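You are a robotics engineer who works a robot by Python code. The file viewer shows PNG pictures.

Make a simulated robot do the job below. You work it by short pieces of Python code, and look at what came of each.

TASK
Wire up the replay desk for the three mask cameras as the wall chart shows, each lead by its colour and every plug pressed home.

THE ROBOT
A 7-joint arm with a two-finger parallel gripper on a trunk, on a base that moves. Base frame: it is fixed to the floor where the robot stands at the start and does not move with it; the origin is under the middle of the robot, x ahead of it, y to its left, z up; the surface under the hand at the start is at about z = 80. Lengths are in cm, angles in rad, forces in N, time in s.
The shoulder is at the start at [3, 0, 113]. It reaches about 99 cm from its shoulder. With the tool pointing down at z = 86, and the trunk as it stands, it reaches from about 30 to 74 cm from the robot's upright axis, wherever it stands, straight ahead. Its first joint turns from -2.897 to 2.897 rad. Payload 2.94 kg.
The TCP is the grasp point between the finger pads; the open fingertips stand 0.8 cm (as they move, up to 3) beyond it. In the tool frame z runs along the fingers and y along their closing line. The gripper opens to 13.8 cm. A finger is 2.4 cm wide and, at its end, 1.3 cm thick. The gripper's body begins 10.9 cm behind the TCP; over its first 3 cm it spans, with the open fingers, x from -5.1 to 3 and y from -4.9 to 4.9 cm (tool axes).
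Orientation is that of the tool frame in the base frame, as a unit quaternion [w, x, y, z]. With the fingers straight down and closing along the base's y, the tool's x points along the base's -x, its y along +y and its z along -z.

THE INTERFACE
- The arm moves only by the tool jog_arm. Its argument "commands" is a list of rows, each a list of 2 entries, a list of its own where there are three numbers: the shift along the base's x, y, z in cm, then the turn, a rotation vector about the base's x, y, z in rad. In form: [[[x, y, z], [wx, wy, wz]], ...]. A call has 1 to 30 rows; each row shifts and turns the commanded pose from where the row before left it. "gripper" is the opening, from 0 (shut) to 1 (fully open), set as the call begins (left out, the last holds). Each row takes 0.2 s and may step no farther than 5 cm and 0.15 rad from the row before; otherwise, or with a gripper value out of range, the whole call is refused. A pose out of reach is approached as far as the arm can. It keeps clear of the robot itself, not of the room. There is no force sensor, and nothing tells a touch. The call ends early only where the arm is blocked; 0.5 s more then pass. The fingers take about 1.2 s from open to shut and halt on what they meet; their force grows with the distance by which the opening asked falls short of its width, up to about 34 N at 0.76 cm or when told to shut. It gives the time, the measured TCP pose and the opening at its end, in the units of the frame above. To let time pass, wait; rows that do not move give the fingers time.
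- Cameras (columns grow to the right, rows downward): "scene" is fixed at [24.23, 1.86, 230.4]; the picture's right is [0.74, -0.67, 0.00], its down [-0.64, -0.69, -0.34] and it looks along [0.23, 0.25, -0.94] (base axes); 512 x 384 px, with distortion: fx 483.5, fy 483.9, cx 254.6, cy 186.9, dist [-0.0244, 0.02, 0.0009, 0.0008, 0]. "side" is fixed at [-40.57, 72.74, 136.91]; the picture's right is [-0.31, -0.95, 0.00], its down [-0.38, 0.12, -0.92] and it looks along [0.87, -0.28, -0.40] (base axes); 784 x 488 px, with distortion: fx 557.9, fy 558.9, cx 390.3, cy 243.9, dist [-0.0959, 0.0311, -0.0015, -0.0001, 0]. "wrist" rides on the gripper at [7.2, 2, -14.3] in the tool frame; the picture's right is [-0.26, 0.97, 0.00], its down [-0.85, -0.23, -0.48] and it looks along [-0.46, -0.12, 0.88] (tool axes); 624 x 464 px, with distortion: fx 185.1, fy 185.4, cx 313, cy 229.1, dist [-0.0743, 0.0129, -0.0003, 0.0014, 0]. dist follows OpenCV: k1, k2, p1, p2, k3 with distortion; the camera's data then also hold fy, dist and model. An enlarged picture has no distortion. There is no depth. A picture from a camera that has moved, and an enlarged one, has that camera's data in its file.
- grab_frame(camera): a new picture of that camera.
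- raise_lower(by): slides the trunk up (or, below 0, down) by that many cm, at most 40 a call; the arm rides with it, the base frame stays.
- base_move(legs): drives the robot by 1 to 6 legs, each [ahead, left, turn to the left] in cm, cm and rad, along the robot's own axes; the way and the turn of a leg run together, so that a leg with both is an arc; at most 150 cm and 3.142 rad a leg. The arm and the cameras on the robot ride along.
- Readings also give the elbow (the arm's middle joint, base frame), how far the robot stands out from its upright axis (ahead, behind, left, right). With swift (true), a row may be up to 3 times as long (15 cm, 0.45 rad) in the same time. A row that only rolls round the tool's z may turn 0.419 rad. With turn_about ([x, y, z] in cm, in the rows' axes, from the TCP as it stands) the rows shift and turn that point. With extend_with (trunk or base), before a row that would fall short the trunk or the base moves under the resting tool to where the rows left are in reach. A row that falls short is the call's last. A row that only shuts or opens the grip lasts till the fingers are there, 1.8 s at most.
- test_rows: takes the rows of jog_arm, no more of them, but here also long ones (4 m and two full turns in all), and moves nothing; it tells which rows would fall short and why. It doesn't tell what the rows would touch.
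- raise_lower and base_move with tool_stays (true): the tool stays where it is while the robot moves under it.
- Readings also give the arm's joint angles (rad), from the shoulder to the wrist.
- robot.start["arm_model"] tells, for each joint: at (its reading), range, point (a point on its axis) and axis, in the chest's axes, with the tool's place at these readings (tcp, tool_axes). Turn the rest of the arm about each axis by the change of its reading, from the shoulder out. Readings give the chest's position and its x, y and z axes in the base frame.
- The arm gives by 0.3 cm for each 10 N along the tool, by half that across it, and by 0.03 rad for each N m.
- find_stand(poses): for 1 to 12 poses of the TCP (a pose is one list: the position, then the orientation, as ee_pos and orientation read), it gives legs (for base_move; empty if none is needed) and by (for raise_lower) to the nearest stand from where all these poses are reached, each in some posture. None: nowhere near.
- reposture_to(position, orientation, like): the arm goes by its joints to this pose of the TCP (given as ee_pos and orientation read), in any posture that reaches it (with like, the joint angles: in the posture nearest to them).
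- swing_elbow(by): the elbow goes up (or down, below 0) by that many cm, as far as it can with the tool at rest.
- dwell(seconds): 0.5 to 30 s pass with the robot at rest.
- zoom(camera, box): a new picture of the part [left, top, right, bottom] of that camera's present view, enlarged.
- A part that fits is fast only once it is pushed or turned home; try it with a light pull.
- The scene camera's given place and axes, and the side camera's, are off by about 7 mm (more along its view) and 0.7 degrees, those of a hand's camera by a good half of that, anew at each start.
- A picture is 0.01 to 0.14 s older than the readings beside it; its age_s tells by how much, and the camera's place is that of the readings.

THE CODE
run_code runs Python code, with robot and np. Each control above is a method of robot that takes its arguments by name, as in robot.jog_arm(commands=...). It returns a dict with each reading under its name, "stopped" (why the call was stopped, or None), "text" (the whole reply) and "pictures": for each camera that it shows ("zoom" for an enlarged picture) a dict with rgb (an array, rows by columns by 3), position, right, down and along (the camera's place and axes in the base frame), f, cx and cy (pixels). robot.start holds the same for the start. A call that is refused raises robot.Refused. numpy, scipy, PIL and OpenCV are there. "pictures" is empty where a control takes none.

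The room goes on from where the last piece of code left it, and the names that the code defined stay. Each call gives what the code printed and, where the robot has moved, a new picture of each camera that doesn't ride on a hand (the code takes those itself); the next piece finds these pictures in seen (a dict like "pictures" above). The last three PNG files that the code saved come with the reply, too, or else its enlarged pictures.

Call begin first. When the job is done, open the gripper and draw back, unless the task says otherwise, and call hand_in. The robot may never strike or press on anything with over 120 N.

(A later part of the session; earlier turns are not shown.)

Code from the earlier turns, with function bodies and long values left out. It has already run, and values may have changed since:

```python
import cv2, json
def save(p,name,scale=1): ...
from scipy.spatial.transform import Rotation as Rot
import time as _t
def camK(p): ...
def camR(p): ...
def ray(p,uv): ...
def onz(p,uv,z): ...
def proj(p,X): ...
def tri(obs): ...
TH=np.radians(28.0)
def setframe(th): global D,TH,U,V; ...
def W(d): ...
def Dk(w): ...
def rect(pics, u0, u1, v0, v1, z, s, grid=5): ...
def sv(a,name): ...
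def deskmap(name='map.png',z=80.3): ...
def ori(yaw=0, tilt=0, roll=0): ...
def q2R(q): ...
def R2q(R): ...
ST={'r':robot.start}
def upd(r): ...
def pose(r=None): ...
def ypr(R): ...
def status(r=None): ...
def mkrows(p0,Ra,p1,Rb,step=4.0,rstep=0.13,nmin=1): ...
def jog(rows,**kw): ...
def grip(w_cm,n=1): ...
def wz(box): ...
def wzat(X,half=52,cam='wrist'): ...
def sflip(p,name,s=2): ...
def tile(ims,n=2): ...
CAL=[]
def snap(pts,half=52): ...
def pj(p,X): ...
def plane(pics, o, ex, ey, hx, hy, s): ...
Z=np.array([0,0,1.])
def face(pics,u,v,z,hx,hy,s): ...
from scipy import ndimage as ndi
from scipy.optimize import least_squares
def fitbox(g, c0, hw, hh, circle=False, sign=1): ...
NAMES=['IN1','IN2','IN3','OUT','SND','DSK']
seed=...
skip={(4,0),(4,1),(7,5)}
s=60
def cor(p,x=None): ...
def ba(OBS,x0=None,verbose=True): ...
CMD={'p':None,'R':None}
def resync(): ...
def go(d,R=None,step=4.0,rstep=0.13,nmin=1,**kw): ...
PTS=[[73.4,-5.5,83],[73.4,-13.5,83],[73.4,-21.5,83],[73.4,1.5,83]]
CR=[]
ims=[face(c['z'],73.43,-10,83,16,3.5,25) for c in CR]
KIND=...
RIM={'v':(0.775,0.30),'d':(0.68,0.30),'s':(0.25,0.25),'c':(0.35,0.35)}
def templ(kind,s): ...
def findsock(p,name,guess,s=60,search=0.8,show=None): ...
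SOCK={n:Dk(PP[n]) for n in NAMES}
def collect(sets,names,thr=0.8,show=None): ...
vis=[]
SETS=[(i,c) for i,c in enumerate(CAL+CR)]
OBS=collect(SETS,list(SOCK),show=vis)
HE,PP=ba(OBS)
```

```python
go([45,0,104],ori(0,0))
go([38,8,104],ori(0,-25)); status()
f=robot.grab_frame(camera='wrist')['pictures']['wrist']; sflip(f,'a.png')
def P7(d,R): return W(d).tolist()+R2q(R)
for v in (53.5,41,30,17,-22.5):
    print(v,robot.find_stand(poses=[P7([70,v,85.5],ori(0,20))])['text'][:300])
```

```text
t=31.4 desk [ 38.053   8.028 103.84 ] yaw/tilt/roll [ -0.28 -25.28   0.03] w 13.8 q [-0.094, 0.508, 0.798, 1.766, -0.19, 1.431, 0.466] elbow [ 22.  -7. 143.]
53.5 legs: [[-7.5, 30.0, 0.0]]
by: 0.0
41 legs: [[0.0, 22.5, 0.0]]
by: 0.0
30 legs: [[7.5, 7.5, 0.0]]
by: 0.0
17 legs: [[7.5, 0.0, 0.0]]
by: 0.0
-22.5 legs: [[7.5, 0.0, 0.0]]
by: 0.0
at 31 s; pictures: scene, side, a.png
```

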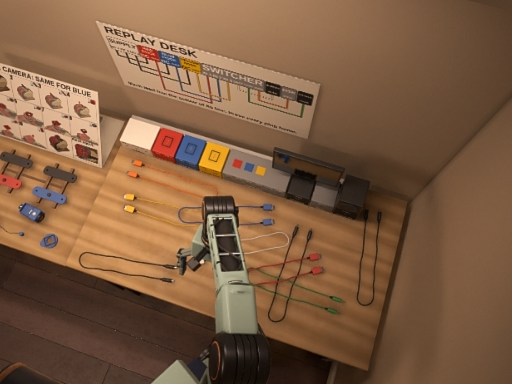

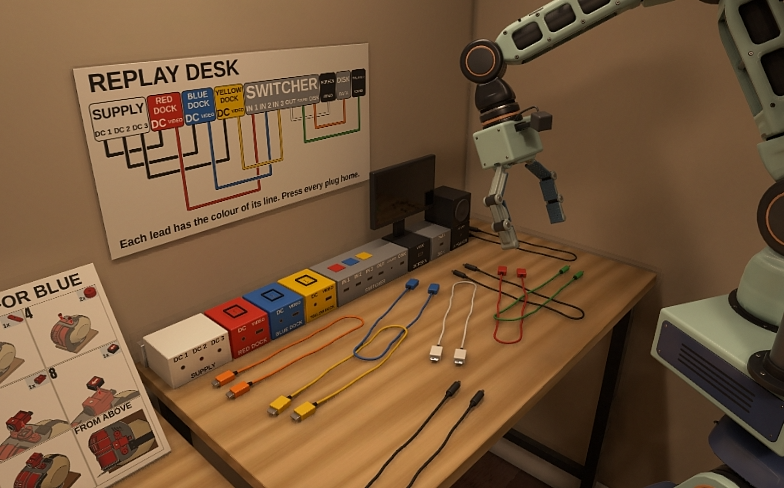

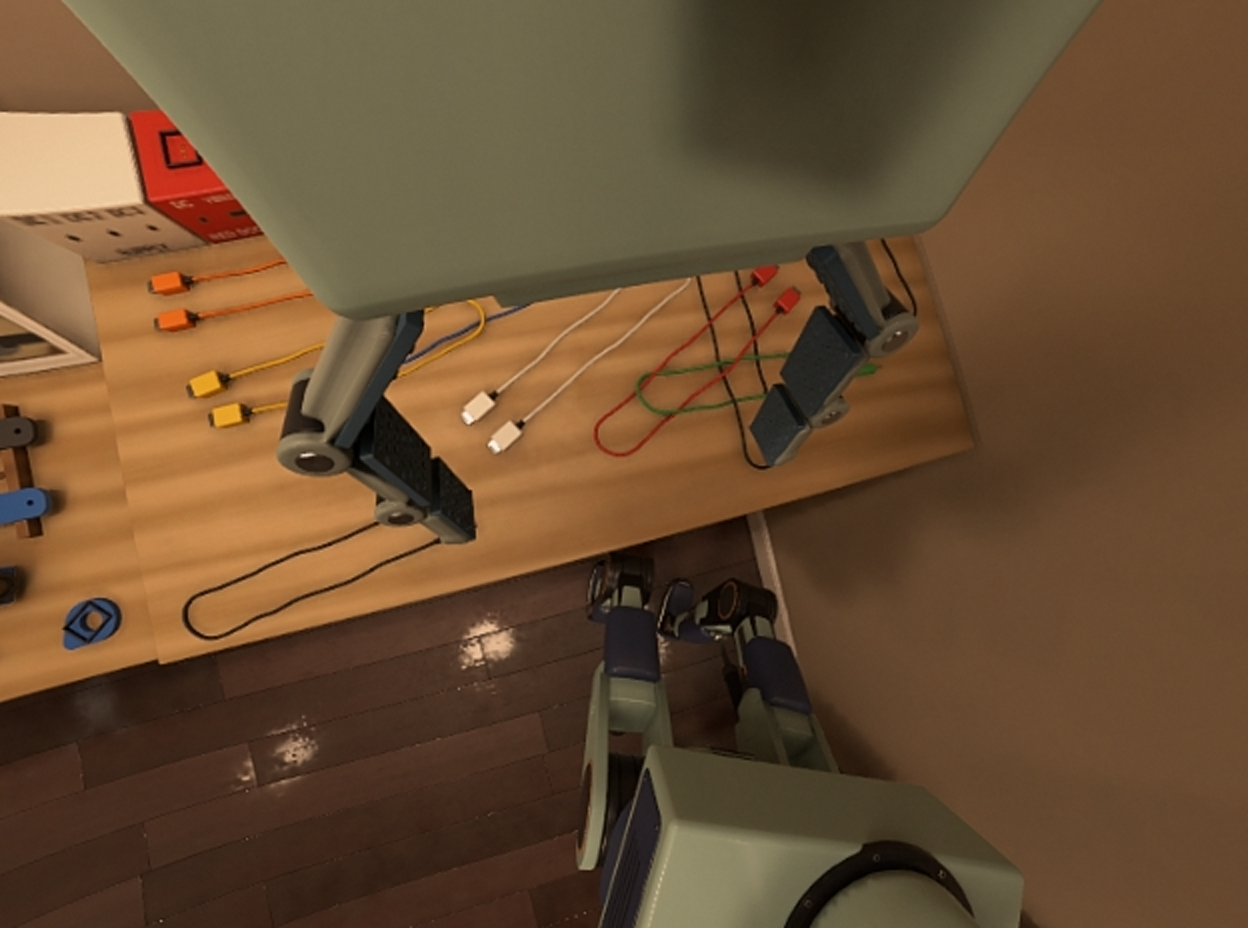

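```python
def test(seq):
    p,R=CMD['p'],CMD['R'];rows=[]
    for d,R2 in seq:
        rows.append([(W(d)-p).tolist(),Rot.from_matrix(R2@R.T).as_rotvec().tolist()]);p=W(d);R=R2
    return robot.test_rows(commands=rows)
for v,t in ((0,20),(17,20),(-22.5,20),(30,20),(38,20),(0,10),(-22.5,10)):
    r=test([([55,v/2,95],ori(0,t)),([66,v,90],ori(0,t)),([70.6,v,85.4],ori(0,t))]);print(v,t,r['text'][:500].replace('\n',' | '))
```

```text
0 20 every row is in reach
17 20 every row is in reach
-22.5 20 every row is in reach
30 20 every row is in reach
38 20 every row is in reach
0 10 every row is in reach
-22.5 10 every row is in reach
at 31 s; pictures: scene, side
```

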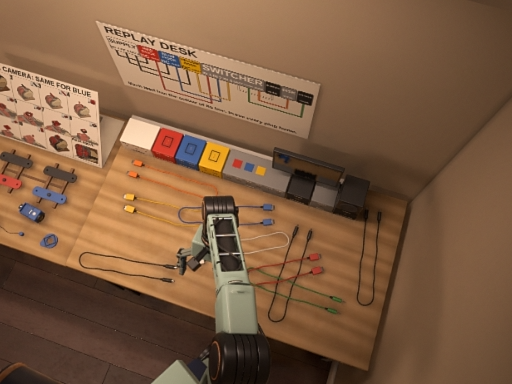

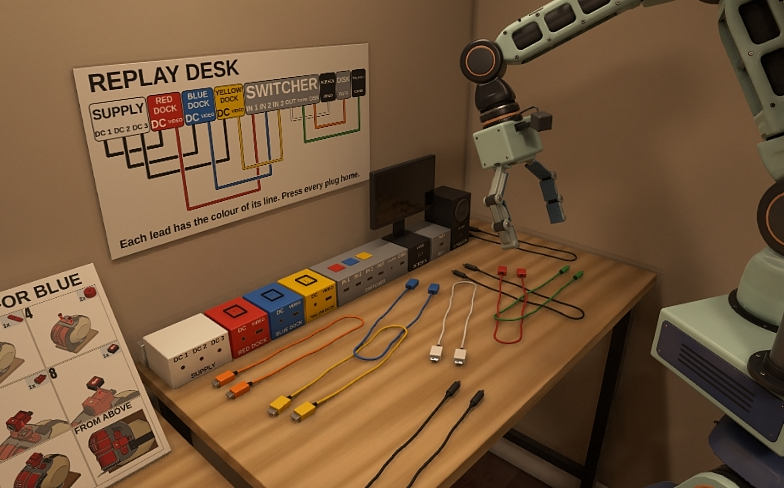

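```python
def base_to(u,v,**kw):
    c=np.array(ST['r']['chest position']);x=np.array(ST['r']['chest axes'])[0];h=np.arctan2(x[1],x[0])
    d=W([u,v,0])-c;leg=[float(d[0]*np.cos(h)+d[1]*np.sin(h)),float(-d[0]*np.sin(h)+d[1]*np.cos(h)),0.0]
    r=upd(robot.base_move(legs=[leg],**kw));resync();print('base',Dk(r['chest position']),r['robot x, y, heading']);return r
def wait(s=0.5): return upd(robot.dwell(seconds=s))
go([46,5,104],ori(0,10))
r=base_to(0,20); print(r['text'])
PTS=[[73.4,51.5,83],[73.4,43,83],[73.4,34,83],[73.4,25,83],[73.4,16,83]]
CL=[]
for d,o in [([60,22,91],(0,20,0)),([61,34,90],(0,20,0)),([61,47,90],(0,20,0)),([60,47,92],(-35,15,0)),([60,36,92],(35,15,0)),([64,40,91],(0,5,0)),([60,26,92],(40,15,0)),([58,30,92],(-30,15,0))]:
    go(d,ori(*o)); wait(); print(ST['e'],ST['er'],ST['r']['joint angles']); CL.append(snap(PTS))
ims=[face([cor(p) for p in c['z']],73.43,35,83,22,3.5,20) for c in CL]
for i in ims:
    cv2.line(i,(0,i.shape[0]//2),(i.shape[1],i.shape[0]//2),(0,255,0),1);cv2.line(i,(i.shape[1]//2,0),(i.shape[1]//2,i.shape[0]),(0,255,0),1)
sv(tile(ims,2),'a.png')
```

```text
base [  0.03   19.958 112.98 ] [-9.49, 17.78, 0.003]
time: 35.0
ee_pos: [27.95, 44.28, 104.0]
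orientation: [0.082, -0.248, 0.965, 0.025]
width: 13.8
joint angles: [0.059, 0.201, 0.805, 2.039, -0.243, 0.805, 0.375]
elbow: [3.07, 19.33, 147.57]
trunk travel left (down, up): [-35.0, 10.3]
robot x, y, heading: [-9.49, 17.78, 0.003]
stands out: [42.8, 28.3, 34.7, 28.3]
chest position: [-9.65, 17.47, 112.98]
chest axes: [[1.0, 0.0, 0.0001], [0.0, 1.0, 0.0002], [-0.0001, -0.0002, 1.0]]
[0.161 0.231 0.05 ] [0.083 0.12  0.046] [-0.227, 0.641, 0.456, 1.843, -0.703, 0.443, 0.651]
[ 0.303  0.049 -0.25 ] [-0.035  0.034 -0.087] [-0.518, 0.723, 0.398, 1.709, -0.757, 0.522, 0.897]
[0.401 0.178 0.02 ] [-0.125  0.057 -0.216] [-0.787, 0.834, 0.372, 1.48, -0.74, 0.675, 1.042]
[ 0.05  -0.011  0.   ] [-0.077 -0.175 -0.355] [-0.897, 0.878, 0.295, 1.271, -0.574, 0.988, 1.501]
[ 0.12   0.019 -0.03 ] [ 0.094 -0.156  0.107] [-0.257, 0.801, 0.726, 1.635, -0.663, 0.689, 0.119]
[ 0.164 -0.048 -0.05 ] [-0.129 -0.059  0.096] [-0.578, 0.974, 0.522, 1.171, -0.534, 1.044, 0.634]
[ 0.128  0.091 -0.07 ] [ 0.382 -0.242 -0.03 ] [0.0, 0.803, 0.801, 1.686, -0.625, 0.693, -0.18]
[ 0.014 -0.05   0.02 ] [ 0.322 -0.104  0.235] [-0.597, 0.641, 0.271, 1.717, -0.562, 0.695, 1.237]
at 52 s; pictures: scene, side, a.png
```

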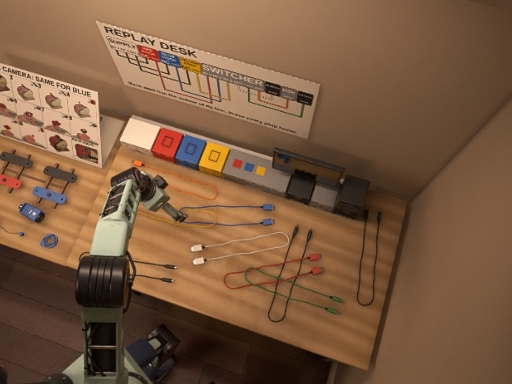

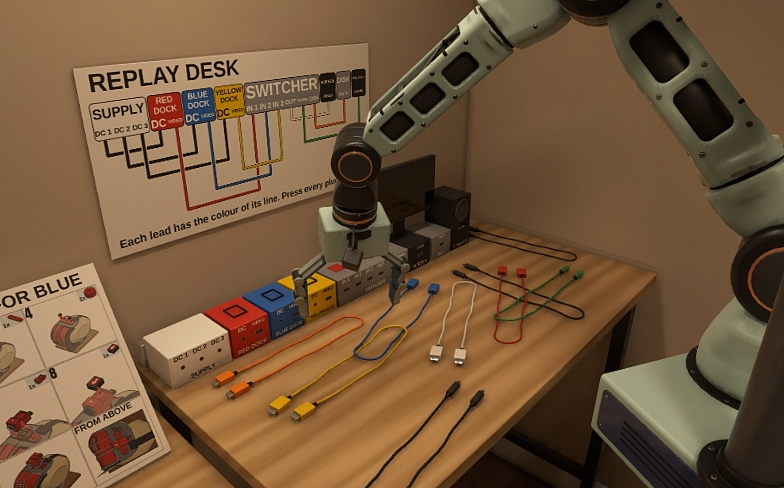

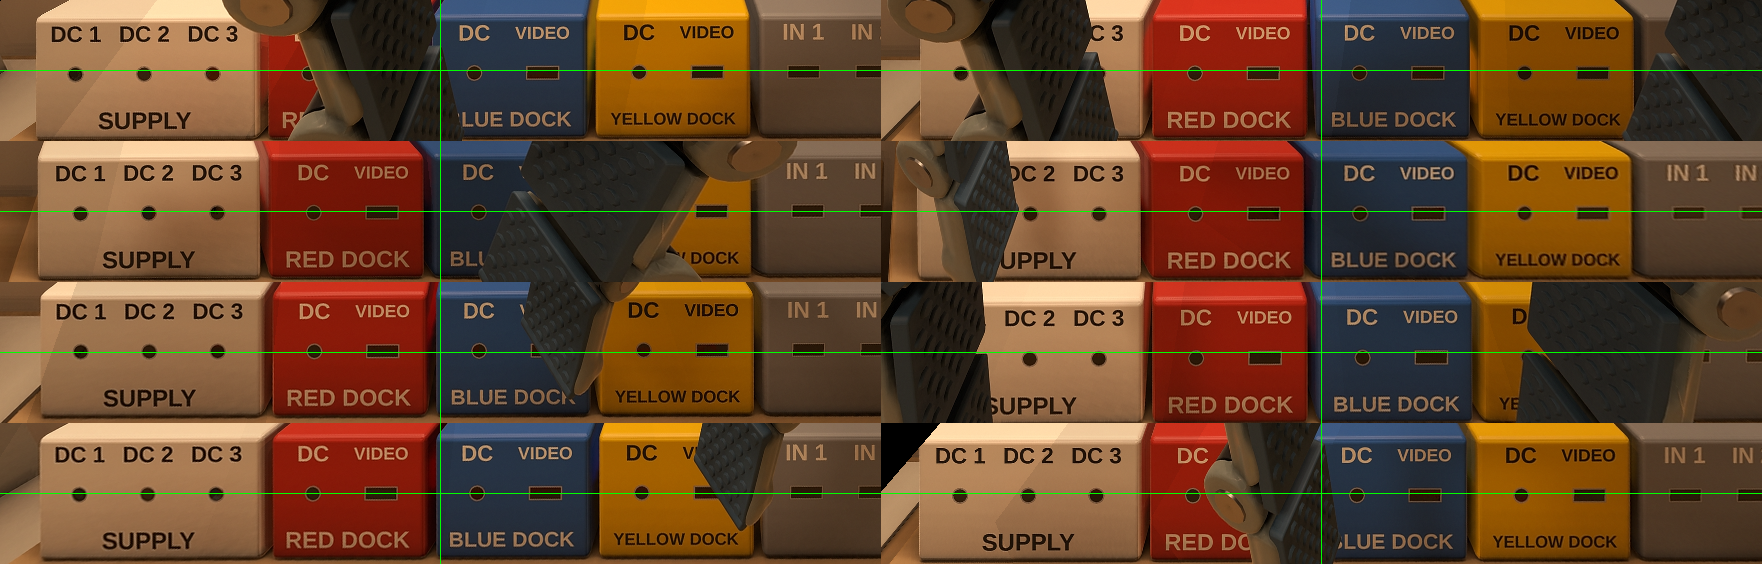

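```python
for n,v in dict(DC1=53.0,DC2=49.6,DC3=46.2,RDC=41.3,RV=37.9,BDC=33.1,BV=29.7,YDC=24.85,YV=21.45).items(): SOCK[n]=np.array([73.43,v,82.92])
vis=[]
OBS2=collect([(100+i,c) for i,c in enumerate(CL)],list(SOCK),thr=0.84,show=vis)
OBS=[o for o in OBS if not(o[0]==7 and o[1]=='DSK')]
ALL=OBS+OBS2
def ba2(OBS,flat=True):
    names=sorted({o[1] for o in OBS});views=sorted({o[0] for o in OBS})
    ni=np.array([names.index(o[1]) for o in OBS]);vi=np.array([views.index(o[0]) for o in OBS])
    C=np.array([o[2]['position'] for o in OBS]);Rc=np.array([camR(o[2]) for o in OBS])
    nobs=np.array([[(o[3][0]-o[2]['cx'])/o[2]['f'],(o[3][1]-o[2]['cy'])/o[2]['f']] for o in OBS])
    nn=len(names);nv=len(views)
    def res(x):
        he=x[:6];P=x[6:6+3*nn].reshape(-1,3);dv=x[6+3*nn:-3].reshape(-1,6);g=x[-3:]
        Rn=Rot.from_rotvec(dv[vi,3:]).as_matrix()@Rc
        c=C+dv[vi,:3]+Rn@he[:3];R2=Rn@Rot.from_rotvec(he[3:]).as_matrix()
        q=np.einsum('ni,nij->nj',W(P[ni])-c,R2)
        e=(q[:,:2]/q[:,2:]-nobs)/0.0003
        pr=np.r_[he[:3]/0.4,he[3:]/0.007,(dv[:,:3]/0.04).ravel(),(dv[:,3:]/0.0015).ravel()]
        con=np.r_[(P[:,2]-g[0])/(0.01 if flat else 10),(P[:,0]-g[1]-g[2]*P[:,1])/0.05]
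        return np.r_[e.ravel(),pr,con]
    x0=np.r_[HE,np.ravel([SOCK[n] for n in names]),np.zeros(6*nv),83,73.4,0]
    r=least_squares(res,x0,loss='soft_l1',f_scale=2,x_scale='jac')
    cov=np.linalg.inv(r.jac.T@r.jac);x=r.x
    print('HE',x[:3],np.degrees(x[3:6]),'sd',np.sqrt(np.diag(cov))[:3],np.degrees(np.sqrt(np.diag(cov))[3:6]),'rms',r.fun[:2*len(OBS)].std(),'g',x[-3:])
    dv=x[6+3*nn:-3].reshape(-1,6);print('view noise',dv.std(0)*[1,1,1,57.3,57.3,57.3])
    return x[:6],{n:x[6+3*k:9+3*k] for k,n in enumerate(names)},dict(zip(views,dv))
HE,PP,DV=ba2(ALL)
for n in sorted(PP,key=lambda n:-PP[n][1]): SOCK[n]=PP[n];print(n,PP[n],sum(o[1]==n for o in ALL))
for k,v in DV.items(): print(k,Dk(v[:3]),np.degrees(Dk(v[3:])))
```

```text
HE [-0.022 -0.114 -0.398] [ 0.241  0.207 -0.276] sd [0.035 0.066 0.072] [0.052 0.042 0.042] rms 0.3053152119693416 g [83.277 73.475 -0.003]
view noise [0.031 0.045 0.034 0.049 0.062 0.042]
DC1 [73.33  52.948 83.278] 6
DC2 [73.34  49.549 83.276] 7
DC3 [73.353 46.149 83.276] 7
RDC [73.365 41.346 83.277] 7
RV [73.376 37.941 83.274] 6
BDC [73.385 33.141 83.278] 8
BV [73.396 29.74  83.28 ] 6
YDC [73.413 24.943 83.279] 6
YV [73.417 21.538 83.28 ] 6
IN1 [73.434 16.728 83.276] 14
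IN2 [73.44  13.327 83.278] 15
IN3 [73.449  9.926 83.277] 15
OUT [73.46   6.522 83.273] 16
SND [73.464  3.121 83.273] 16
DSK [73.47  -0.279 83.276] 12
SCR [73.491 -6.677 83.279] 6
DAT [ 73.516 -14.579  83.278] 6
SPK [ 73.535 -22.468  83.278] 6
0 [-0.017  0.019  0.028] [ 0.038 -0.037  0.015]
1 [ 0.061 -0.01  -0.031] [ 0.017 -0.024  0.005]
2 [-0.05   0.034  0.011] [ 0.069  0.065 -0.007]
3 [ 0.012  0.002 -0.004] [-0.02  -0.012  0.053]
4 [-0.034 -0.005 -0.039] [0.041 0.122 0.003]
5 [ 0.071 -0.032  0.023] [-0.013 -0.163 -0.075]
6 [0.004 0.03  0.014] [ 0.032 -0.029  0.065]
7 [-0.032 -0.108 -0.001] [-0.077  0.024 -0.068]
8 [-0.009  0.009 -0.006] [-0.031  0.038  0.046]
9 [-0.021  0.009  0.011] [0.074 0.01  0.036]
10 [-0.027 -0.009 -0.003] [ 0.072  0.051 -0.018]
11 [ 0.028  0.03  -0.042] [0.093 0.024 0.028]
12 [-0.011 -0.004  0.018] [-0.036 -0.016  0.041]
13 [ 0.03  -0.004 -0.059] [ 0.025  0.022 -0.011]
14 [-0.004  0.034  0.03 ] [ 0.003 -0.053  0.086]
100 [-0.008 -0.109  0.023] [-0.014 -0.053 -0.083]
101 [0.012 0.064 0.022] [-0.122 -0.065 -0.021]
102 [ 0.008 -0.048 -0.005] [ 0.028 -0.002 -0.023]
103 [-0.008  0.009  0.003] [-0.045  0.007 -0.024]
104 [ 0.028  0.044 -0.1  ] [-0.062  0.083 -0.013]
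105 [0.037 0.061 0.015] [-0.006 -0.075 -0.013]
106 [-0.011 -0.033 -0.013] [-0.05   0.042  0.003]
107 [-0.074 -0.051  0.069] [-0.063 -0.001  0.001]
at 52 s; pictures: none, as the robot has not moved
```

```python
PTS=[[73.4,45,83],[73.4,35,83],[73.4,25,83],[73.4,16,83],[73.4,7,83]]
CM=[]
for d,o in [([60,28,96],(0,10,35)),([60,28,96],(0,10,0)),([60,24,96],(0,10,-35)),([58,24,94],(0,-10,0)),([62,22,92],(-45,45,0)),([62,26,93],(-85,25,0)),([60,26,94],(0,10,0)),([60,28,93],(85,25,0)),([62,32,92],(45,45,0)),([58,26,94],(30,10,0))]:
    go(d,ori(*o)); wait(); print(ST['e'],ST['er'],ST['r']['joint angles']); CM.append(snap(PTS))
OBS3=collect([(200+i,c) for i,c in enumerate(CM)],list(SOCK),thr=0.86)
print(len(OBS3))
ALL=OBS+OBS2+OBS3
HE,PP,DV=ba2(ALL)
for n in sorted(PP,key=lambda n:-PP[n][1]): SOCK[n]=PP[n];print(n,PP[n],sum(o[1]==n for o in ALL))
for k,v in DV.items(): 
    if k>=200: print(k,Dk(v[:3]),np.degrees(Dk(v[3:])))
```

```text
[ 0.108 -0.172 -0.07 ] [ 0.127 -0.082 -0.063] [0.276, 0.946, 1.014, 1.649, -0.215, 0.709, 0.12]
[ 0.115 -0.118 -0.04 ] [ 0.065  0.151 -0.057] [-0.262, 0.684, 0.606, 1.597, -0.548, 0.85, 0.562]
[0.052 0.098 0.03 ] [ 0.082 -0.2    0.05 ] [-0.675, 0.77, 0.312, 1.492, -0.932, 1.196, 0.845]
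[ 0.059 -0.033 -0.03 ] [ 0.207 -0.093  0.17 ] [-0.253, 0.885, 0.595, 1.297, -0.435, 1.267, 0.363]
[ 0.198  0.028 -0.25 ] [ 0.256 -0.192  0.204] [-0.988, 0.717, -0.166, 1.826, -1.237, 0.632, 2.21]
[-0.062  0.036 -0.04 ] [0.157 0.03  0.086] [-0.784, 0.874, 0.058, 1.258, -0.511, 1.166, 2.039]
[ 0.163  0.071 -0.09 ] [0.264 0.09  0.212] [-0.237, 0.705, 0.581, 1.621, -0.559, 0.798, 0.539]
[0.124 0.105 0.04 ] [0.256 0.045 0.361] [0.19, 1.108, 1.145, 1.496, -0.639, 0.977, -1.066]
[0.112 0.022 0.24 ] [ 0.033  0.167 -0.301] [0.18, 0.895, 0.888, 1.937, -0.559, 0.04, -0.433]
[ 0.166 -0.045  0.04 ] [ 0.149 -0.006 -0.298] [-0.155, 0.672, 0.618, 1.695, -0.45, 0.75, -0.08]
105
HE [-0.014 -0.043 -0.444] [ 0.25   0.195 -0.255] sd [0.021 0.032 0.029] [0.034 0.032 0.035] rms 0.31628384503736573 g [83.356 73.485 -0.002]
view noise [0.048 0.043 0.034 0.047 0.059 0.045]
DC1 [73.354 52.946 83.356] 13
DC2 [73.362 49.545 83.356] 14
DC3 [73.373 46.144 83.355] 12
RDC [73.383 41.34  83.358] 12
RV [73.395 37.935 83.355] 13
BDC [73.406 33.134 83.357] 16
BV [73.413 29.731 83.359] 15
YDC [73.432 24.929 83.355] 16
YV [73.436 21.527 83.357] 16
IN1 [73.453 16.72  83.356] 22
IN2 [73.457 13.317 83.358] 23
IN3 [73.465  9.916 83.357] 21
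OUT [73.475  6.512 83.353] 21
SND [73.48   3.111 83.352] 20
DSK [73.484 -0.289 83.356] 17
SCR [73.499 -6.687 83.358] 6
DAT [ 73.517 -14.587  83.358] 7
SPK [ 73.532 -22.474  83.357] 6
200 [ 0.052 -0.043 -0.038] [-0.063 -0.012 -0.046]
201 [ 0.131 -0.118 -0.048] [ 0.008 -0.019 -0.022]
202 [-0.037  0.018 -0.   ] [0.066 0.068 0.014]
203 [-0.049  0.039  0.002] [-0.059  0.082  0.019]
204 [0.003 0.047 0.047] [-0.001 -0.073  0.054]
205 [ 0.015 -0.01   0.001] [ 0.038 -0.025 -0.017]
206 [ 0.035  0.022 -0.039] [-0.051  0.003 -0.036]
207 [-0.069  0.072  0.017] [0.052 0.045 0.048]
208 [ 0.022 -0.001 -0.022] [ 0.004  0.018 -0.054]
209 [-0.047 -0.043  0.061] [ 0.011 -0.02  -0.124]
at 76 s; pictures: scene, side, 277_zoom.png, 278_zoom.png, 279_zoom.png
```

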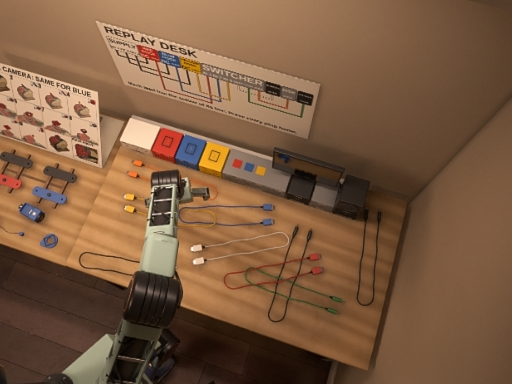

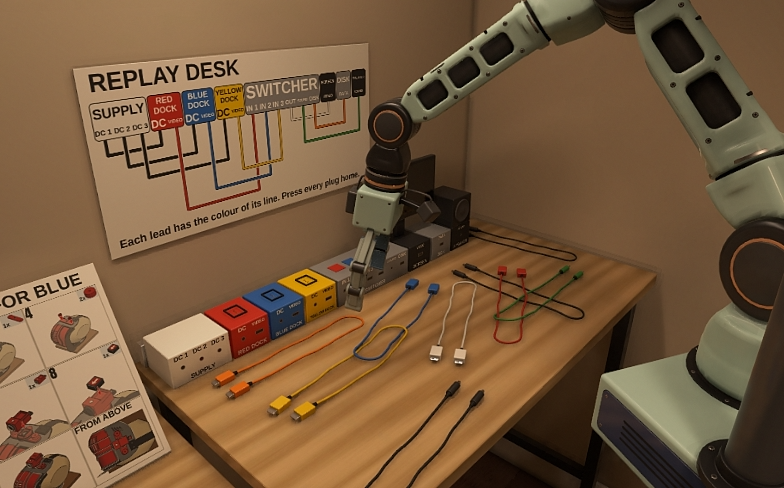

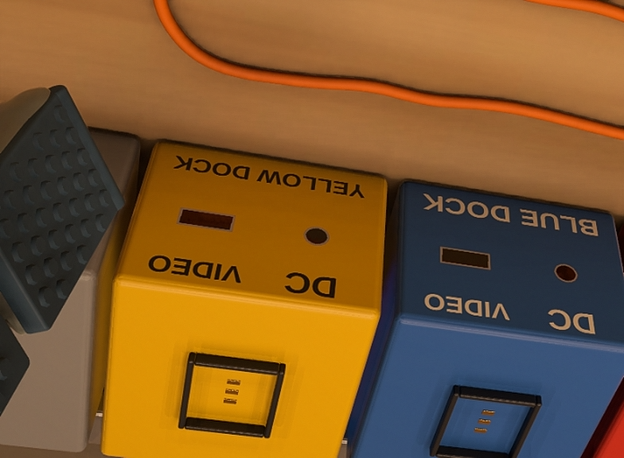

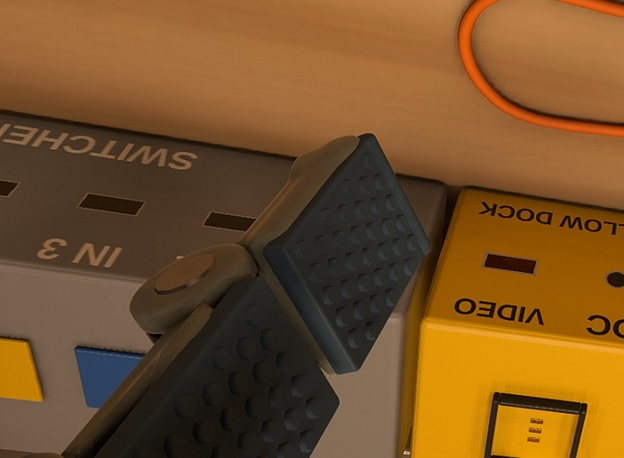

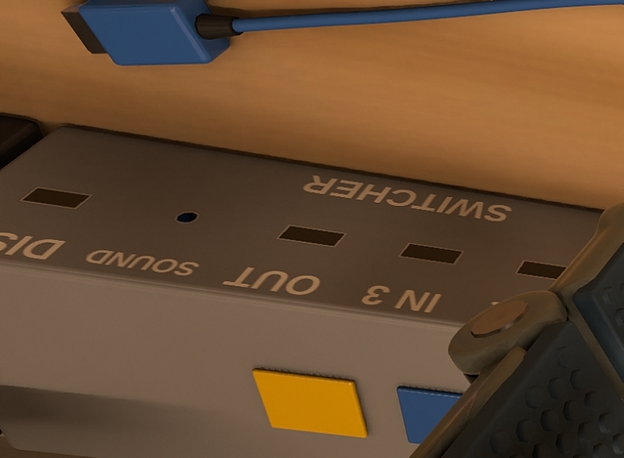

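```python
SW={n:W(v) for n,v in SOCK.items()}
setframe(TH+0.0024)
SOCK={n:Dk(v) for n,v in SW.items()}
print({n:np.round(v,2).tolist() for n,v in SOCK.items()})
BL=[]
PT=[[68.5,2,80.7],[64,0.5,80.7]]
for d,o in [([56,10,94],(0,10,0)),([64,2,90],(0,15,0)),([63,2,91],(-35,15,0)),([63,1,91],(-70,20,0))]:
    go(d,ori(*o)); wait(); print(ST['e'],ST['er'],ST['r']['joint angles']); BL.append(snap(PT,half=45))
ims=[plane([cor(p) for p in c['z']],W([66,2,81.25]),-V,-U,5,5,50) for c in BL]
sv(tile(ims,2),'a.png')
vis=[];SO=[]
for box in ([150,310,280,391],[240,270,370,351],[330,235,460,316],[390,205,520,286]):
    p=robot.zoom(camera='side',box=box)['pictures']['zoom'];SO.append(p)
sv(tile([face(SO,73.48,15,83.36,42,4,20)],1),'b.png')
```

```text
{'IN1': [73.49, 16.54, 83.36], 'IN2': [73.49, 13.14, 83.36], 'IN3': [73.49, 9.74, 83.36], 'OUT': [73.49, 6.34, 83.35], 'SND': [73.49, 2.93, 83.35], 'DSK': [73.48, -0.47, 83.36], 'SCR': [73.48, -6.86, 83.36], 'DAT': [73.48, -14.76, 83.36], 'SPK': [73.48, -22.65, 83.36], 'DC1': [73.48, 52.77, 83.36], 'DC2': [73.48, 49.37, 83.36], 'DC3': [73.48, 45.97, 83.36], 'RDC': [73.48, 41.16, 83.36], 'RV': [73.49, 37.76, 83.36], 'BDC': [73.49, 32.96, 83.36], 'BV': [73.48, 29.55, 83.36], 'YDC': [73.49, 24.75, 83.36], 'YV': [73.49, 21.35, 83.36]}
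[ 0.064  0.02  -0.03 ] [ 0.024  0.034 -0.058] [0.016, 0.583, 0.457, 1.78, -0.353, 0.681, 0.101]
[ 0.157 -0.052  0.13 ] [0.106 0.37  0.07 ] [0.089, 0.829, 0.457, 1.489, -0.41, 0.656, -0.023]
[0.169 0.064 0.03 ] [ 0.103 -0.287 -0.349] [-0.169, 0.752, 0.169, 1.522, -0.347, 0.654, 0.637]
[ 0.108  0.01  -0.03 ] [-0.296 -0.105 -0.318] [-0.443, 0.806, -0.129, 1.438, -0.321, 0.754, 1.297]
at 84 s; pictures: scene, side, a.png, b.png
```

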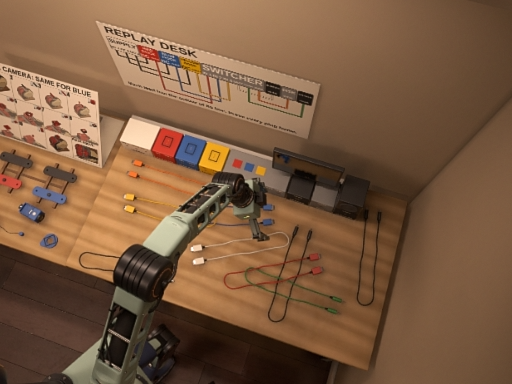

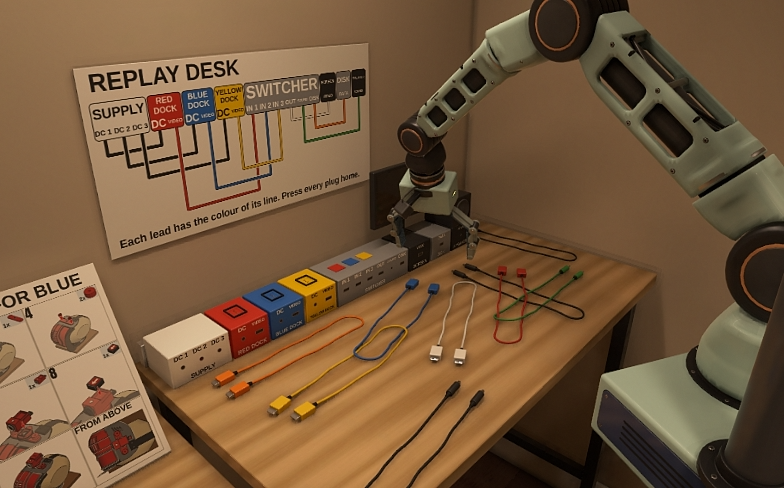

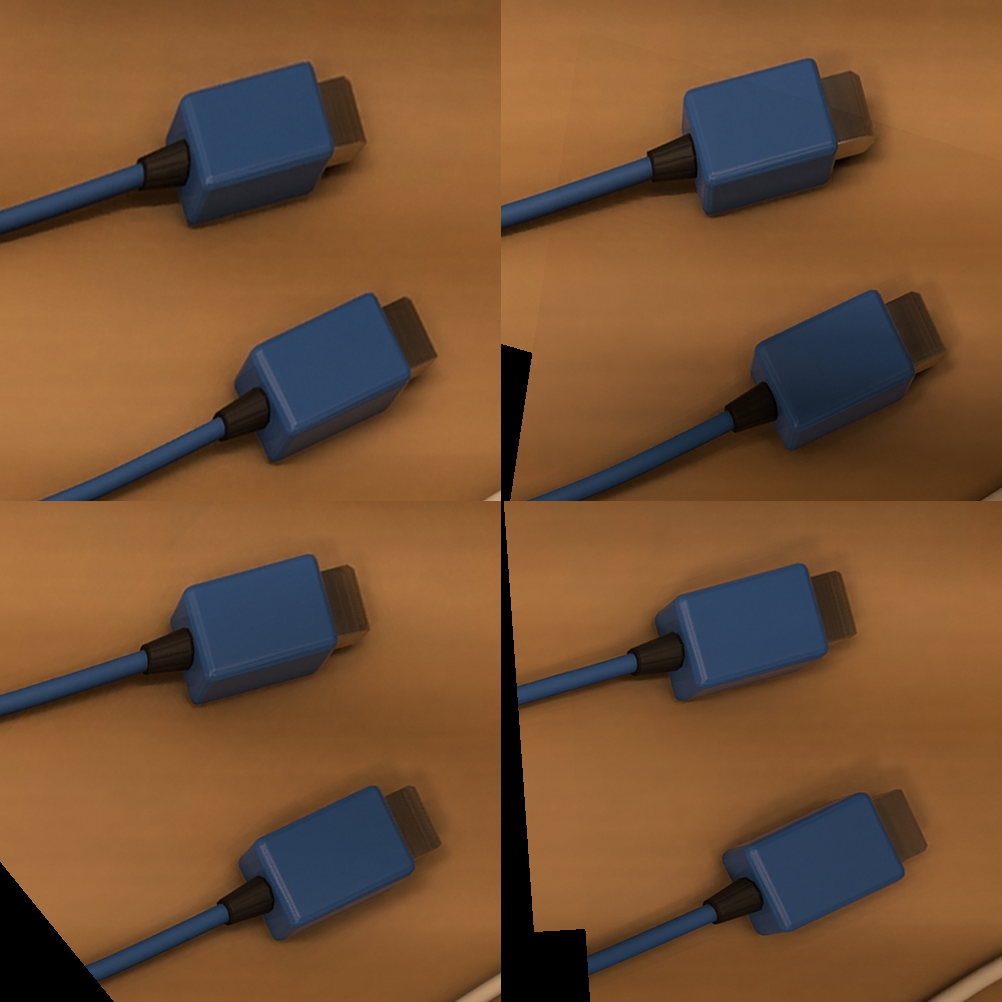

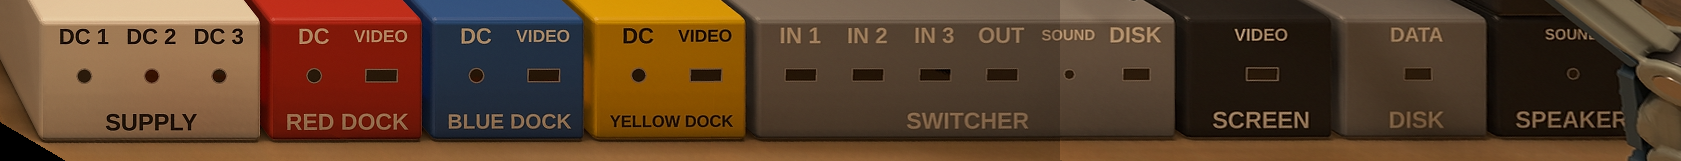

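```python
def fib(n):
    i=np.arange(n)+0.5;ph=np.arccos(1-2*i/n);th=np.pi*(1+5**.5)*i
    return np.c_[np.cos(th)*np.sin(ph),np.sin(th)*np.sin(ph),np.cos(ph)]
SPH=fib(200);SG=np.array([[a,b,c] for a in(-1,1) for b in(-1,1) for c in(-1,1)],float)
ANG=np.linspace(0,2*np.pi,48,endpoint=False);CIR=np.c_[0*ANG,np.cos(ANG),np.sin(ANG)]
EX=np.array([1.,0,0])
DIM={'v':dict(L=2.8,W=2.0,H=1.1,r=0.12,sl=0.9,sw=1.39,sh=0.45,ch=0.1,cl=0.9,c0=0.38,c1=0.26),
     'd':dict(L=2.8,W=1.7,H=1.0,r=0.12,sl=0.9,sw=1.2,sh=0.45,ch=0.1,cl=0.9,c0=0.38,c1=0.26),
     'c':dict(L=2.8,W=1.1,H=1.1,r=0.1,sl=0.95,sw=0.55,sh=0.55,ch=0.1,cl=0.9,c0=0.38,c1=0.26),
     's':dict(L=2.8,W=1.1,H=1.1,r=0.1,sl=1.2,sw=0.35,sh=0.35,ch=0.1,cl=0.9,c0=0.38,c1=0.26)}
def parts(kind,d):
    L,Wd,H,r=d['L'],d['W'],d['H'],d['r'];t=L/2+d['sl'];ch=d['ch'];c2=ch*0.6
    if kind in 'vd':
        body=np.sign(SPH)*(np.array([L,Wd,H])/2-r)+SPH*r
        q=np.array([[0,a,b] for a in(-1,1) for b in(-1,1)],float)
        shell=np.vstack([q*[0,d['sw']/2,d['sh']/2]+EX*L/2,q*[0,d['sw']/2,d['sh']/2]+EX*(t-ch),q*[0,d['sw']/2-c2,d['sh']/2-c2]+EX*t])
    else:
        body=np.vstack([CIR*(Wd/2-r+r*np.cos(a))+EX*s_*(L/2-r+r*np.sin(a)) for s_ in(-1,1) for a in (0,0.5,1.05,1.57)])
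        shell=np.vstack([CIR*d['sw']/2+EX*L/2,CIR*d['sw']/2+EX*(t-ch),CIR*(d['sw']/2-c2)+EX*t])
    cone=np.vstack([CIR*d['c0']-EX*L/2,CIR*d['c1']-EX*(L/2+d['cl'])])
    return [body,shell,cone]
def inside(kind,d,X,k,m=0.0):
    L=d['L'];x,y,z=X[...,0],X[...,1],X[...,2];rr=np.hypot(y,z)
    if k==0: return (abs(x)<L/2+m)&((abs(y)<d['W']/2+m)&(abs(z)<d['H']/2+m) if kind in 'vd' else rr<d['W']/2+m)
    if k==1: return (x>L/2)&(x<L/2+d['sl']+m)&((abs(y)<d['sw']/2+m)&(abs(z)<d['sh']/2+m) if kind in 'vd' else rr<d['sw']/2+m)
    if k==2: return (x<-L/2)&(x>-L/2-d['cl']-m)&(rr<d['c0']+m+(d['c1']-d['c0'])*(-x-L/2)/d['cl'])
    if k==3: return (x<-L/2-d['cl']+0.05)&(x>-L/2-d['cl']-3)&(rr<0.3)
def pj2(p,X):
    a,b,_=pj(p,X);return np.stack([a,b],-1)
TS=np.r_[np.arange(0.0,3,0.05),np.arange(3,14,0.15)]
def contour(p,kind,d,c,R,occ=None,sp=4,use=(0,1,2)):
    out=[];P=parts(kind,d);cam=(p['position']-c)@R
    for k in use:
        Vx=P[k];q=pj2(p,Vx@R.T+c);h=cv2.convexHull(q.astype(np.float32),returnPoints=False)[:,0]
        i0=h;i1=np.roll(h,-1);ln=np.linalg.norm(q[i1]-q[i0],axis=1);cum=np.r_[0,np.cumsum(ln)]
        s_=np.arange(0,cum[-1],sp);j=np.searchsorted(cum,s_,side='right')-1;t=(s_-cum[j])/ln[j]
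        X=Vx[i0[j]]*(1-t[:,None])+Vx[i1[j]]*t[:,None];tg=(q[i1[j]]-q[i0[j]])/ln[j][:,None];n=np.c_[tg[:,1],-tg[:,0]]
        uv=pj2(p,X@R.T+c);n*=np.sign(np.sum((uv-q.mean(0))*n,1))[:,None]
        dr=cam-X;dr/=np.linalg.norm(dr,axis=1)[:,None];Y=X[:,None]+dr[:,None]*TS[None,:,None]
        ok=np.ones(len(X),bool)
        for k2 in (0,1,2,3):
            if k2!=k: ok&=~inside(kind,d,Y,k2,0.04).any(1)
        if occ is not None: ok&=~occ(Y@R.T+c).any(1)
        H_,W_=p['rgb'].shape[:2];ok&=(uv[:,0]>8)&(uv[:,1]>8)&(uv[:,0]<W_-8)&(uv[:,1]<H_-8)
        out.append((k,i0[j][ok],i1[j][ok],t[ok],uv[ok],n[ok]))
    return out
def feat(p):
    if '_f' not in p:
        a=np.log(cv2.GaussianBlur(p['rgb'].astype(np.float32),(0,0),0.7)+12)
        p['_f']=np.dstack([a.mean(2)*0.8,(a[...,0]-a[...,2])*1.0,(a[...,1]-(a[...,0]+a[...,2])/2)*1.5]).astype(np.float32)
    return p['_f']
def edges(p,uv,n,rad):
    F=feat(p);ks=np.arange(-rad-1,rad+1.01,0.5);tg=np.c_[-n[:,1],n[:,0]]
    pr=0
    for o in(-1.5,0,1.5):
        S=uv[:,None]+n[:,None]*ks[None,:,None]+tg[:,None]*o
        pr=pr+cv2.remap(F,S[...,0].astype(np.float32),S[...,1].astype(np.float32),cv2.INTER_LINEAR)/3
    g=np.linalg.norm(pr[:,4:]-pr[:,:-4],axis=2);kk=ks[2:-2]
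    gw=g*np.exp(-0.5*(kk/(rad*0.9))**2);i=np.clip(gw.argmax(1),1,len(kk)-2);a=np.arange(len(uv))
    den=g[a,i-1]-2*g[a,i]+g[a,i+1];off=np.where(den<-1e-6,0.5*(g[a,i-1]-g[a,i+1])/np.minimum(den,-1e-6),0)
    return kk[i]+np.clip(off,-1,1)*0.5,np.clip(g[a,i]/0.25,0,1)
def fitmodel(pics,kind,unpack,x0,sig,rads=(14,10,7,5,4,3),occ=None,use=(0,1,2)):
    # unpack(x,i)->(dims,c,R) for picture i
    x=np.array(x0,float);x0=x.copy();sig=np.array(sig,float)
    for rad in rads:
        T=[]
        for i,p in enumerate(pics):
            d,c,R=unpack(x,i)
            for k,i0,i1,t,uv,n in contour(p,kind,d,c,R,occ[i] if isinstance(occ,list) else occ,use=use):
                if len(t)==0: continue
                e,w=edges(p,uv,n,rad);T.append((i,k,i0,i1,t,uv+n*e[:,None],n,w))
        def res(y):
            r=[];cache={}
            for i,k,i0,i1,t,tgt,n,w in T:
                if i not in cache:
                    d,c,R=unpack(y,i);cache[i]=(parts(kind,d),c,R)
                P,c,R=cache[i];X=P[k][i0]*(1-t[:,None])+P[k][i1]*t[:,None]
                r.append(np.sum((pj2(pics[i],X@R.T+c)-tgt)*n,1)*w)
            return np.concatenate(r) if r else np.zeros(0)
        for it in range(3):
            r0=res(x);J=np.stack([(res(x+np.eye(len(x))[j]*1e-4)-r0)/1e-4 for j in range(len(x))],1)
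            wt=1/(1+(r0/max(0.8,rad/4))**2)/4.0
            A=J.T@(J*wt[:,None])+np.diag(1/sig**2);x=x-np.linalg.solve(A,J.T@(r0*wt)+(x-x0)/sig**2)
    r0=res(x)
    return x,np.sqrt(np.diag(np.linalg.inv(A))),(np.median(abs(r0)) if len(r0) else 9,len(r0))
def overlay(p,kind,d,c,R,occ=None,crop=170,s=2,flip=True):
    im=cv2.resize(np.ascontiguousarray(p['rgb']),None,fx=s,fy=s,interpolation=cv2.INTER_CUBIC)
    im=(255*(im/255.)**0.75).astype(np.uint8)
    for k,i0,i1,t,uv,n in contour(p,kind,d,c,R,occ,sp=5):
        for q in uv: cv2.circle(im,(int(round((q[0]+.5)*s-.5)),int(round((q[1]+.5)*s-.5))),1,(0,255,0),-1)
    q=(proj(p,c)*s).astype(int);h=crop*s
    im=cv2.copyMakeBorder(im,h,h,h,h,cv2.BORDER_CONSTANT);q=np.clip(q,0,[im.shape[1]-2*h,im.shape[0]-2*h])
    im=im[q[1]:q[1]+2*h,q[0]:q[0]+2*h]
    return im[::-1,::-1] if flip else im
def Rp(yaw,pitch=0,roll=0): return D@Rot.from_euler('ZYX',[yaw,-pitch,roll]).as_matrix()
def fitdims(sets,kind,poses,keys,z0=80.15):
    pics=[];idx=[];vw=[]
    for j,c in enumerate(sets):
        for m,ps in enumerate(poses):
            X=W([ps[0],ps[1],80.7]);p=min([cor(p) for p in c['z']],key=lambda p:np.linalg.norm(proj(p,X)-np.array(p['rgb'].shape[1::-1])/2))
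            pics.append(p);idx.append(m);vw.append(j)
    nk=len(keys);npz=len(poses)
    def un(x,i):
        d=dict(DIM[kind]);d.update(zip(keys,x[:nk]))
        if kind in 'cs': d['H']=d['W'];d['sh']=d['sw']
        q=x[nk+1+3*idx[i]:nk+4+3*idx[i]];dv=x[nk+1+3*npz+3*vw[i]:][:3]
        return d,W([q[0],q[1],x[nk]+d['H']/2])+dv,Rp(q[2])
    x0=np.r_[[DIM[kind][k] for k in keys],z0,np.ravel([[a,b,np.radians(c)] for a,b,c in poses]),np.zeros(3*len(sets))]
    sig=np.r_[[0.2]*nk,0.2,[1,1,0.2]*npz,[0.045]*3*len(sets)]
    x,sd,q=fitmodel(pics,kind,un,x0,sig)
    print({k:round(v,3) for k,v in zip(keys,x)},'desk z %.3f +- %.3f'%(x[nk],sd[nk]),q);print(x[nk+1:nk+1+3*npz].reshape(-1,3)*[1,1,57.296])
    return un(x,0)[0],[overlay(p,kind,*un(x,i),crop=120) for i,p in enumerate(pics)]
t0=_t.time()
d,ims=fitdims(BL,'v',[(68.5,1.9,-75),(63.8,0.5,-65)],['L','W','H','r','sl','sw','sh','cl','c0','c1'])
print(_t.time()-t0);sv(tile(ims,4),'a.png')
```

```text
{'L': np.float64(2.777), 'W': np.float64(1.977), 'H': np.float64(1.216), 'r': np.float64(0.214), 'sl': np.float64(0.844), 'sw': np.float64(1.382), 'sh': np.float64(0.452), 'cl': np.float64(0.902), 'c0': np.float64(0.386), 'c1': np.float64(0.269)} desk z 80.031 +- 0.084 (np.float64(0.19958386019326896), 1134)
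[[ 68.658   1.807 -75.002]
 [ 63.864   0.312 -64.72 ]]
4.206568956375122
at 84 s; pictures: a.png
```

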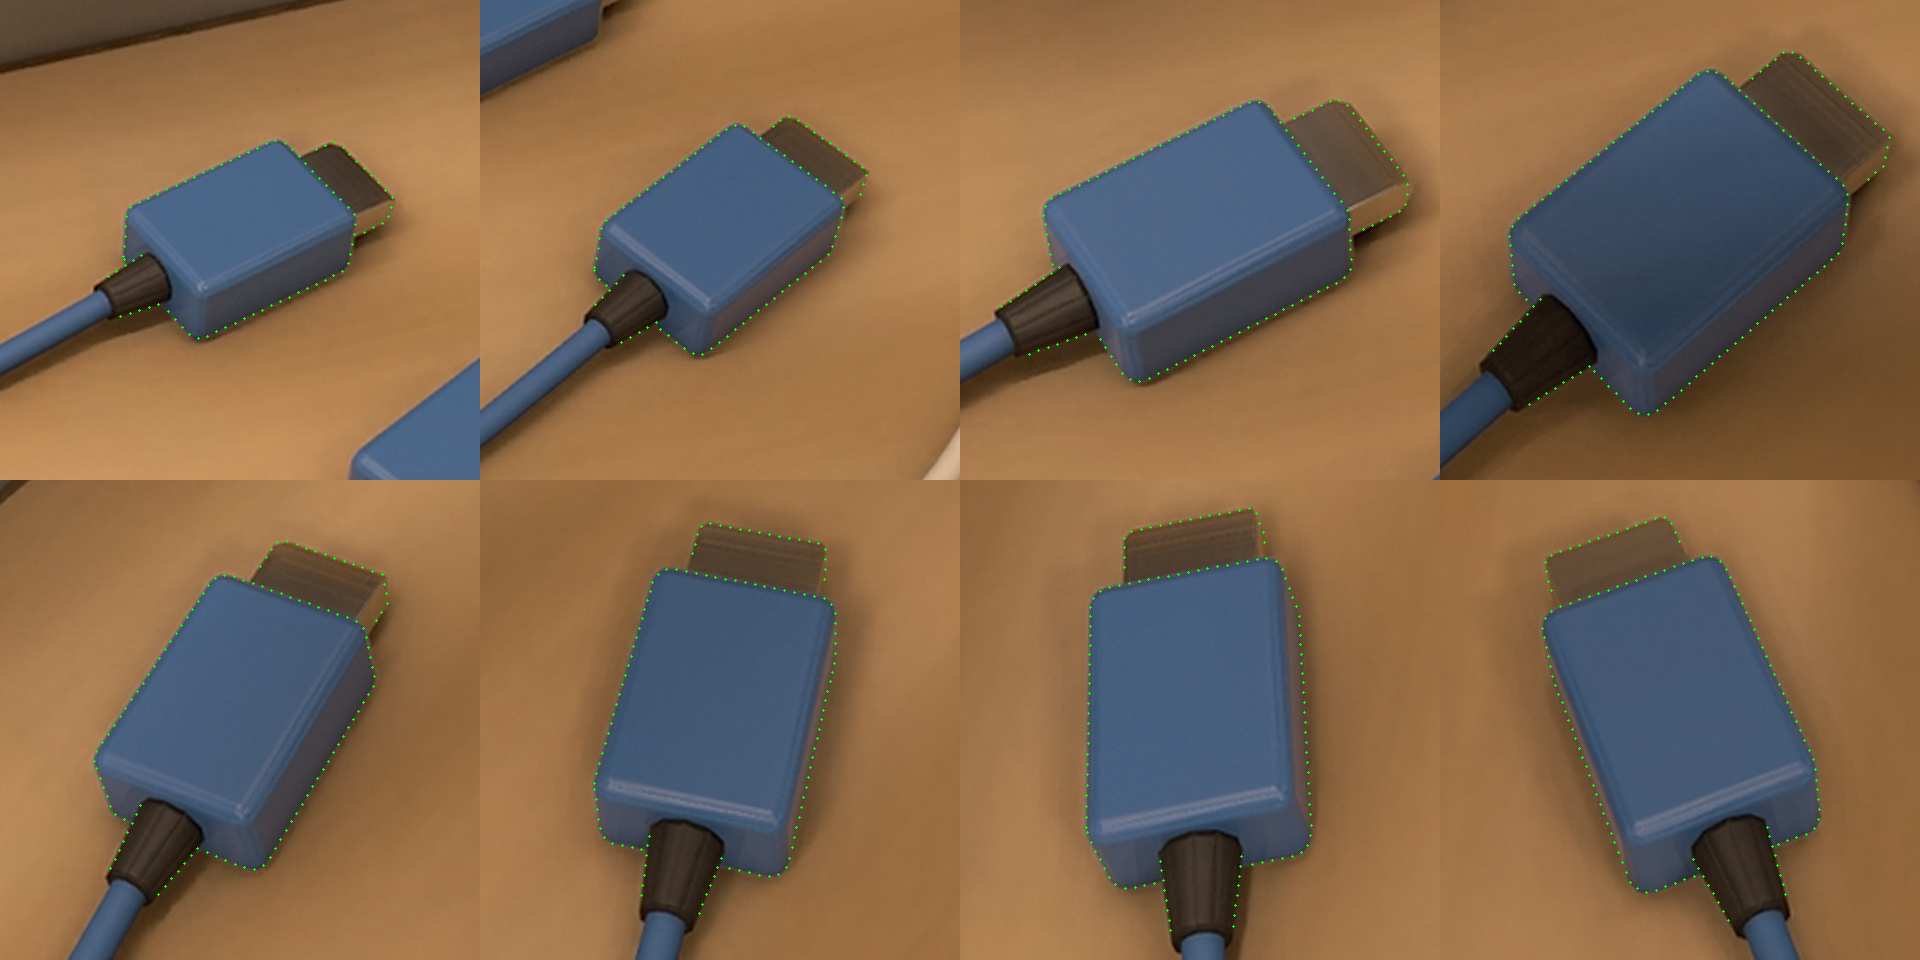

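```python
DIM['v'].update({k:d[k] for k in d})
BK=[]
PT=[[63.8,-9.5,80.7],[64,-14,80.7]]
for d_,o in [([62,-6,91],(-45,20,0)),([62,-11,90],(0,20,0)),([60,-13,91],(45,20,0))]:
    go(d_,ori(*o)); wait(); print(ST['e'],ST['er'],ST['r']['joint angles']); BK.append(snap(PT,half=45))
GR=[]
PT=[[47.6,-28,80.7],[43.8,-27.6,80.7]]
for d_,o in [([46,-24,92],(0,15,0)),([46,-24,91],(-40,20,0)),([45,-25,91],(-90,20,0))]:
    go(d_,ori(*o)); wait(); print(ST['e'],ST['er'],ST['r']['joint angles']); GR.append(snap(PT,half=45))
ims=[plane([cor(p) for p in c['z']],W([64,-11.5,80.7]),-V,-U,5,5,50) for c in BK]+[plane([cor(p) for p in c['z']],W([46,-28,80.7]),-V,-U,5,5,50) for c in GR]
sv(tile(ims,3),'a.png')
```

```text
[-0.071  0.008  0.06 ] [-0.173 -0.446 -0.1  ] [-0.143, 0.747, 0.054, 1.545, -0.36, 0.555, 0.737]
[0.13  0.007 0.12 ] [ 0.297  0.044 -0.025] [0.38, 0.906, 0.571, 1.422, -0.428, 0.632, -0.265]
[ 0.255  0.225 -0.07 ] [ 0.15  -0.046  0.104] [0.545, 1.124, 0.857, 1.131, -0.471, 1.051, -1.166]
[0.253 0.094 0.11 ] [ 0.056 -0.337 -0.02 ] [0.787, 0.834, 0.66, 1.524, -0.4, 0.756, -0.588]
[ 0.207  0.073 -0.19 ] [ 0.07  -0.212 -0.062] [0.496, 0.681, 0.29, 1.716, -0.342, 0.436, 0.175]
[ 0.171  0.037 -0.12 ] [ 0.068  0.041 -0.035] [0.026, 0.735, -0.204, 1.59, -0.236, 0.618, 1.075]
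at 97 s; pictures: scene, side, a.png
```

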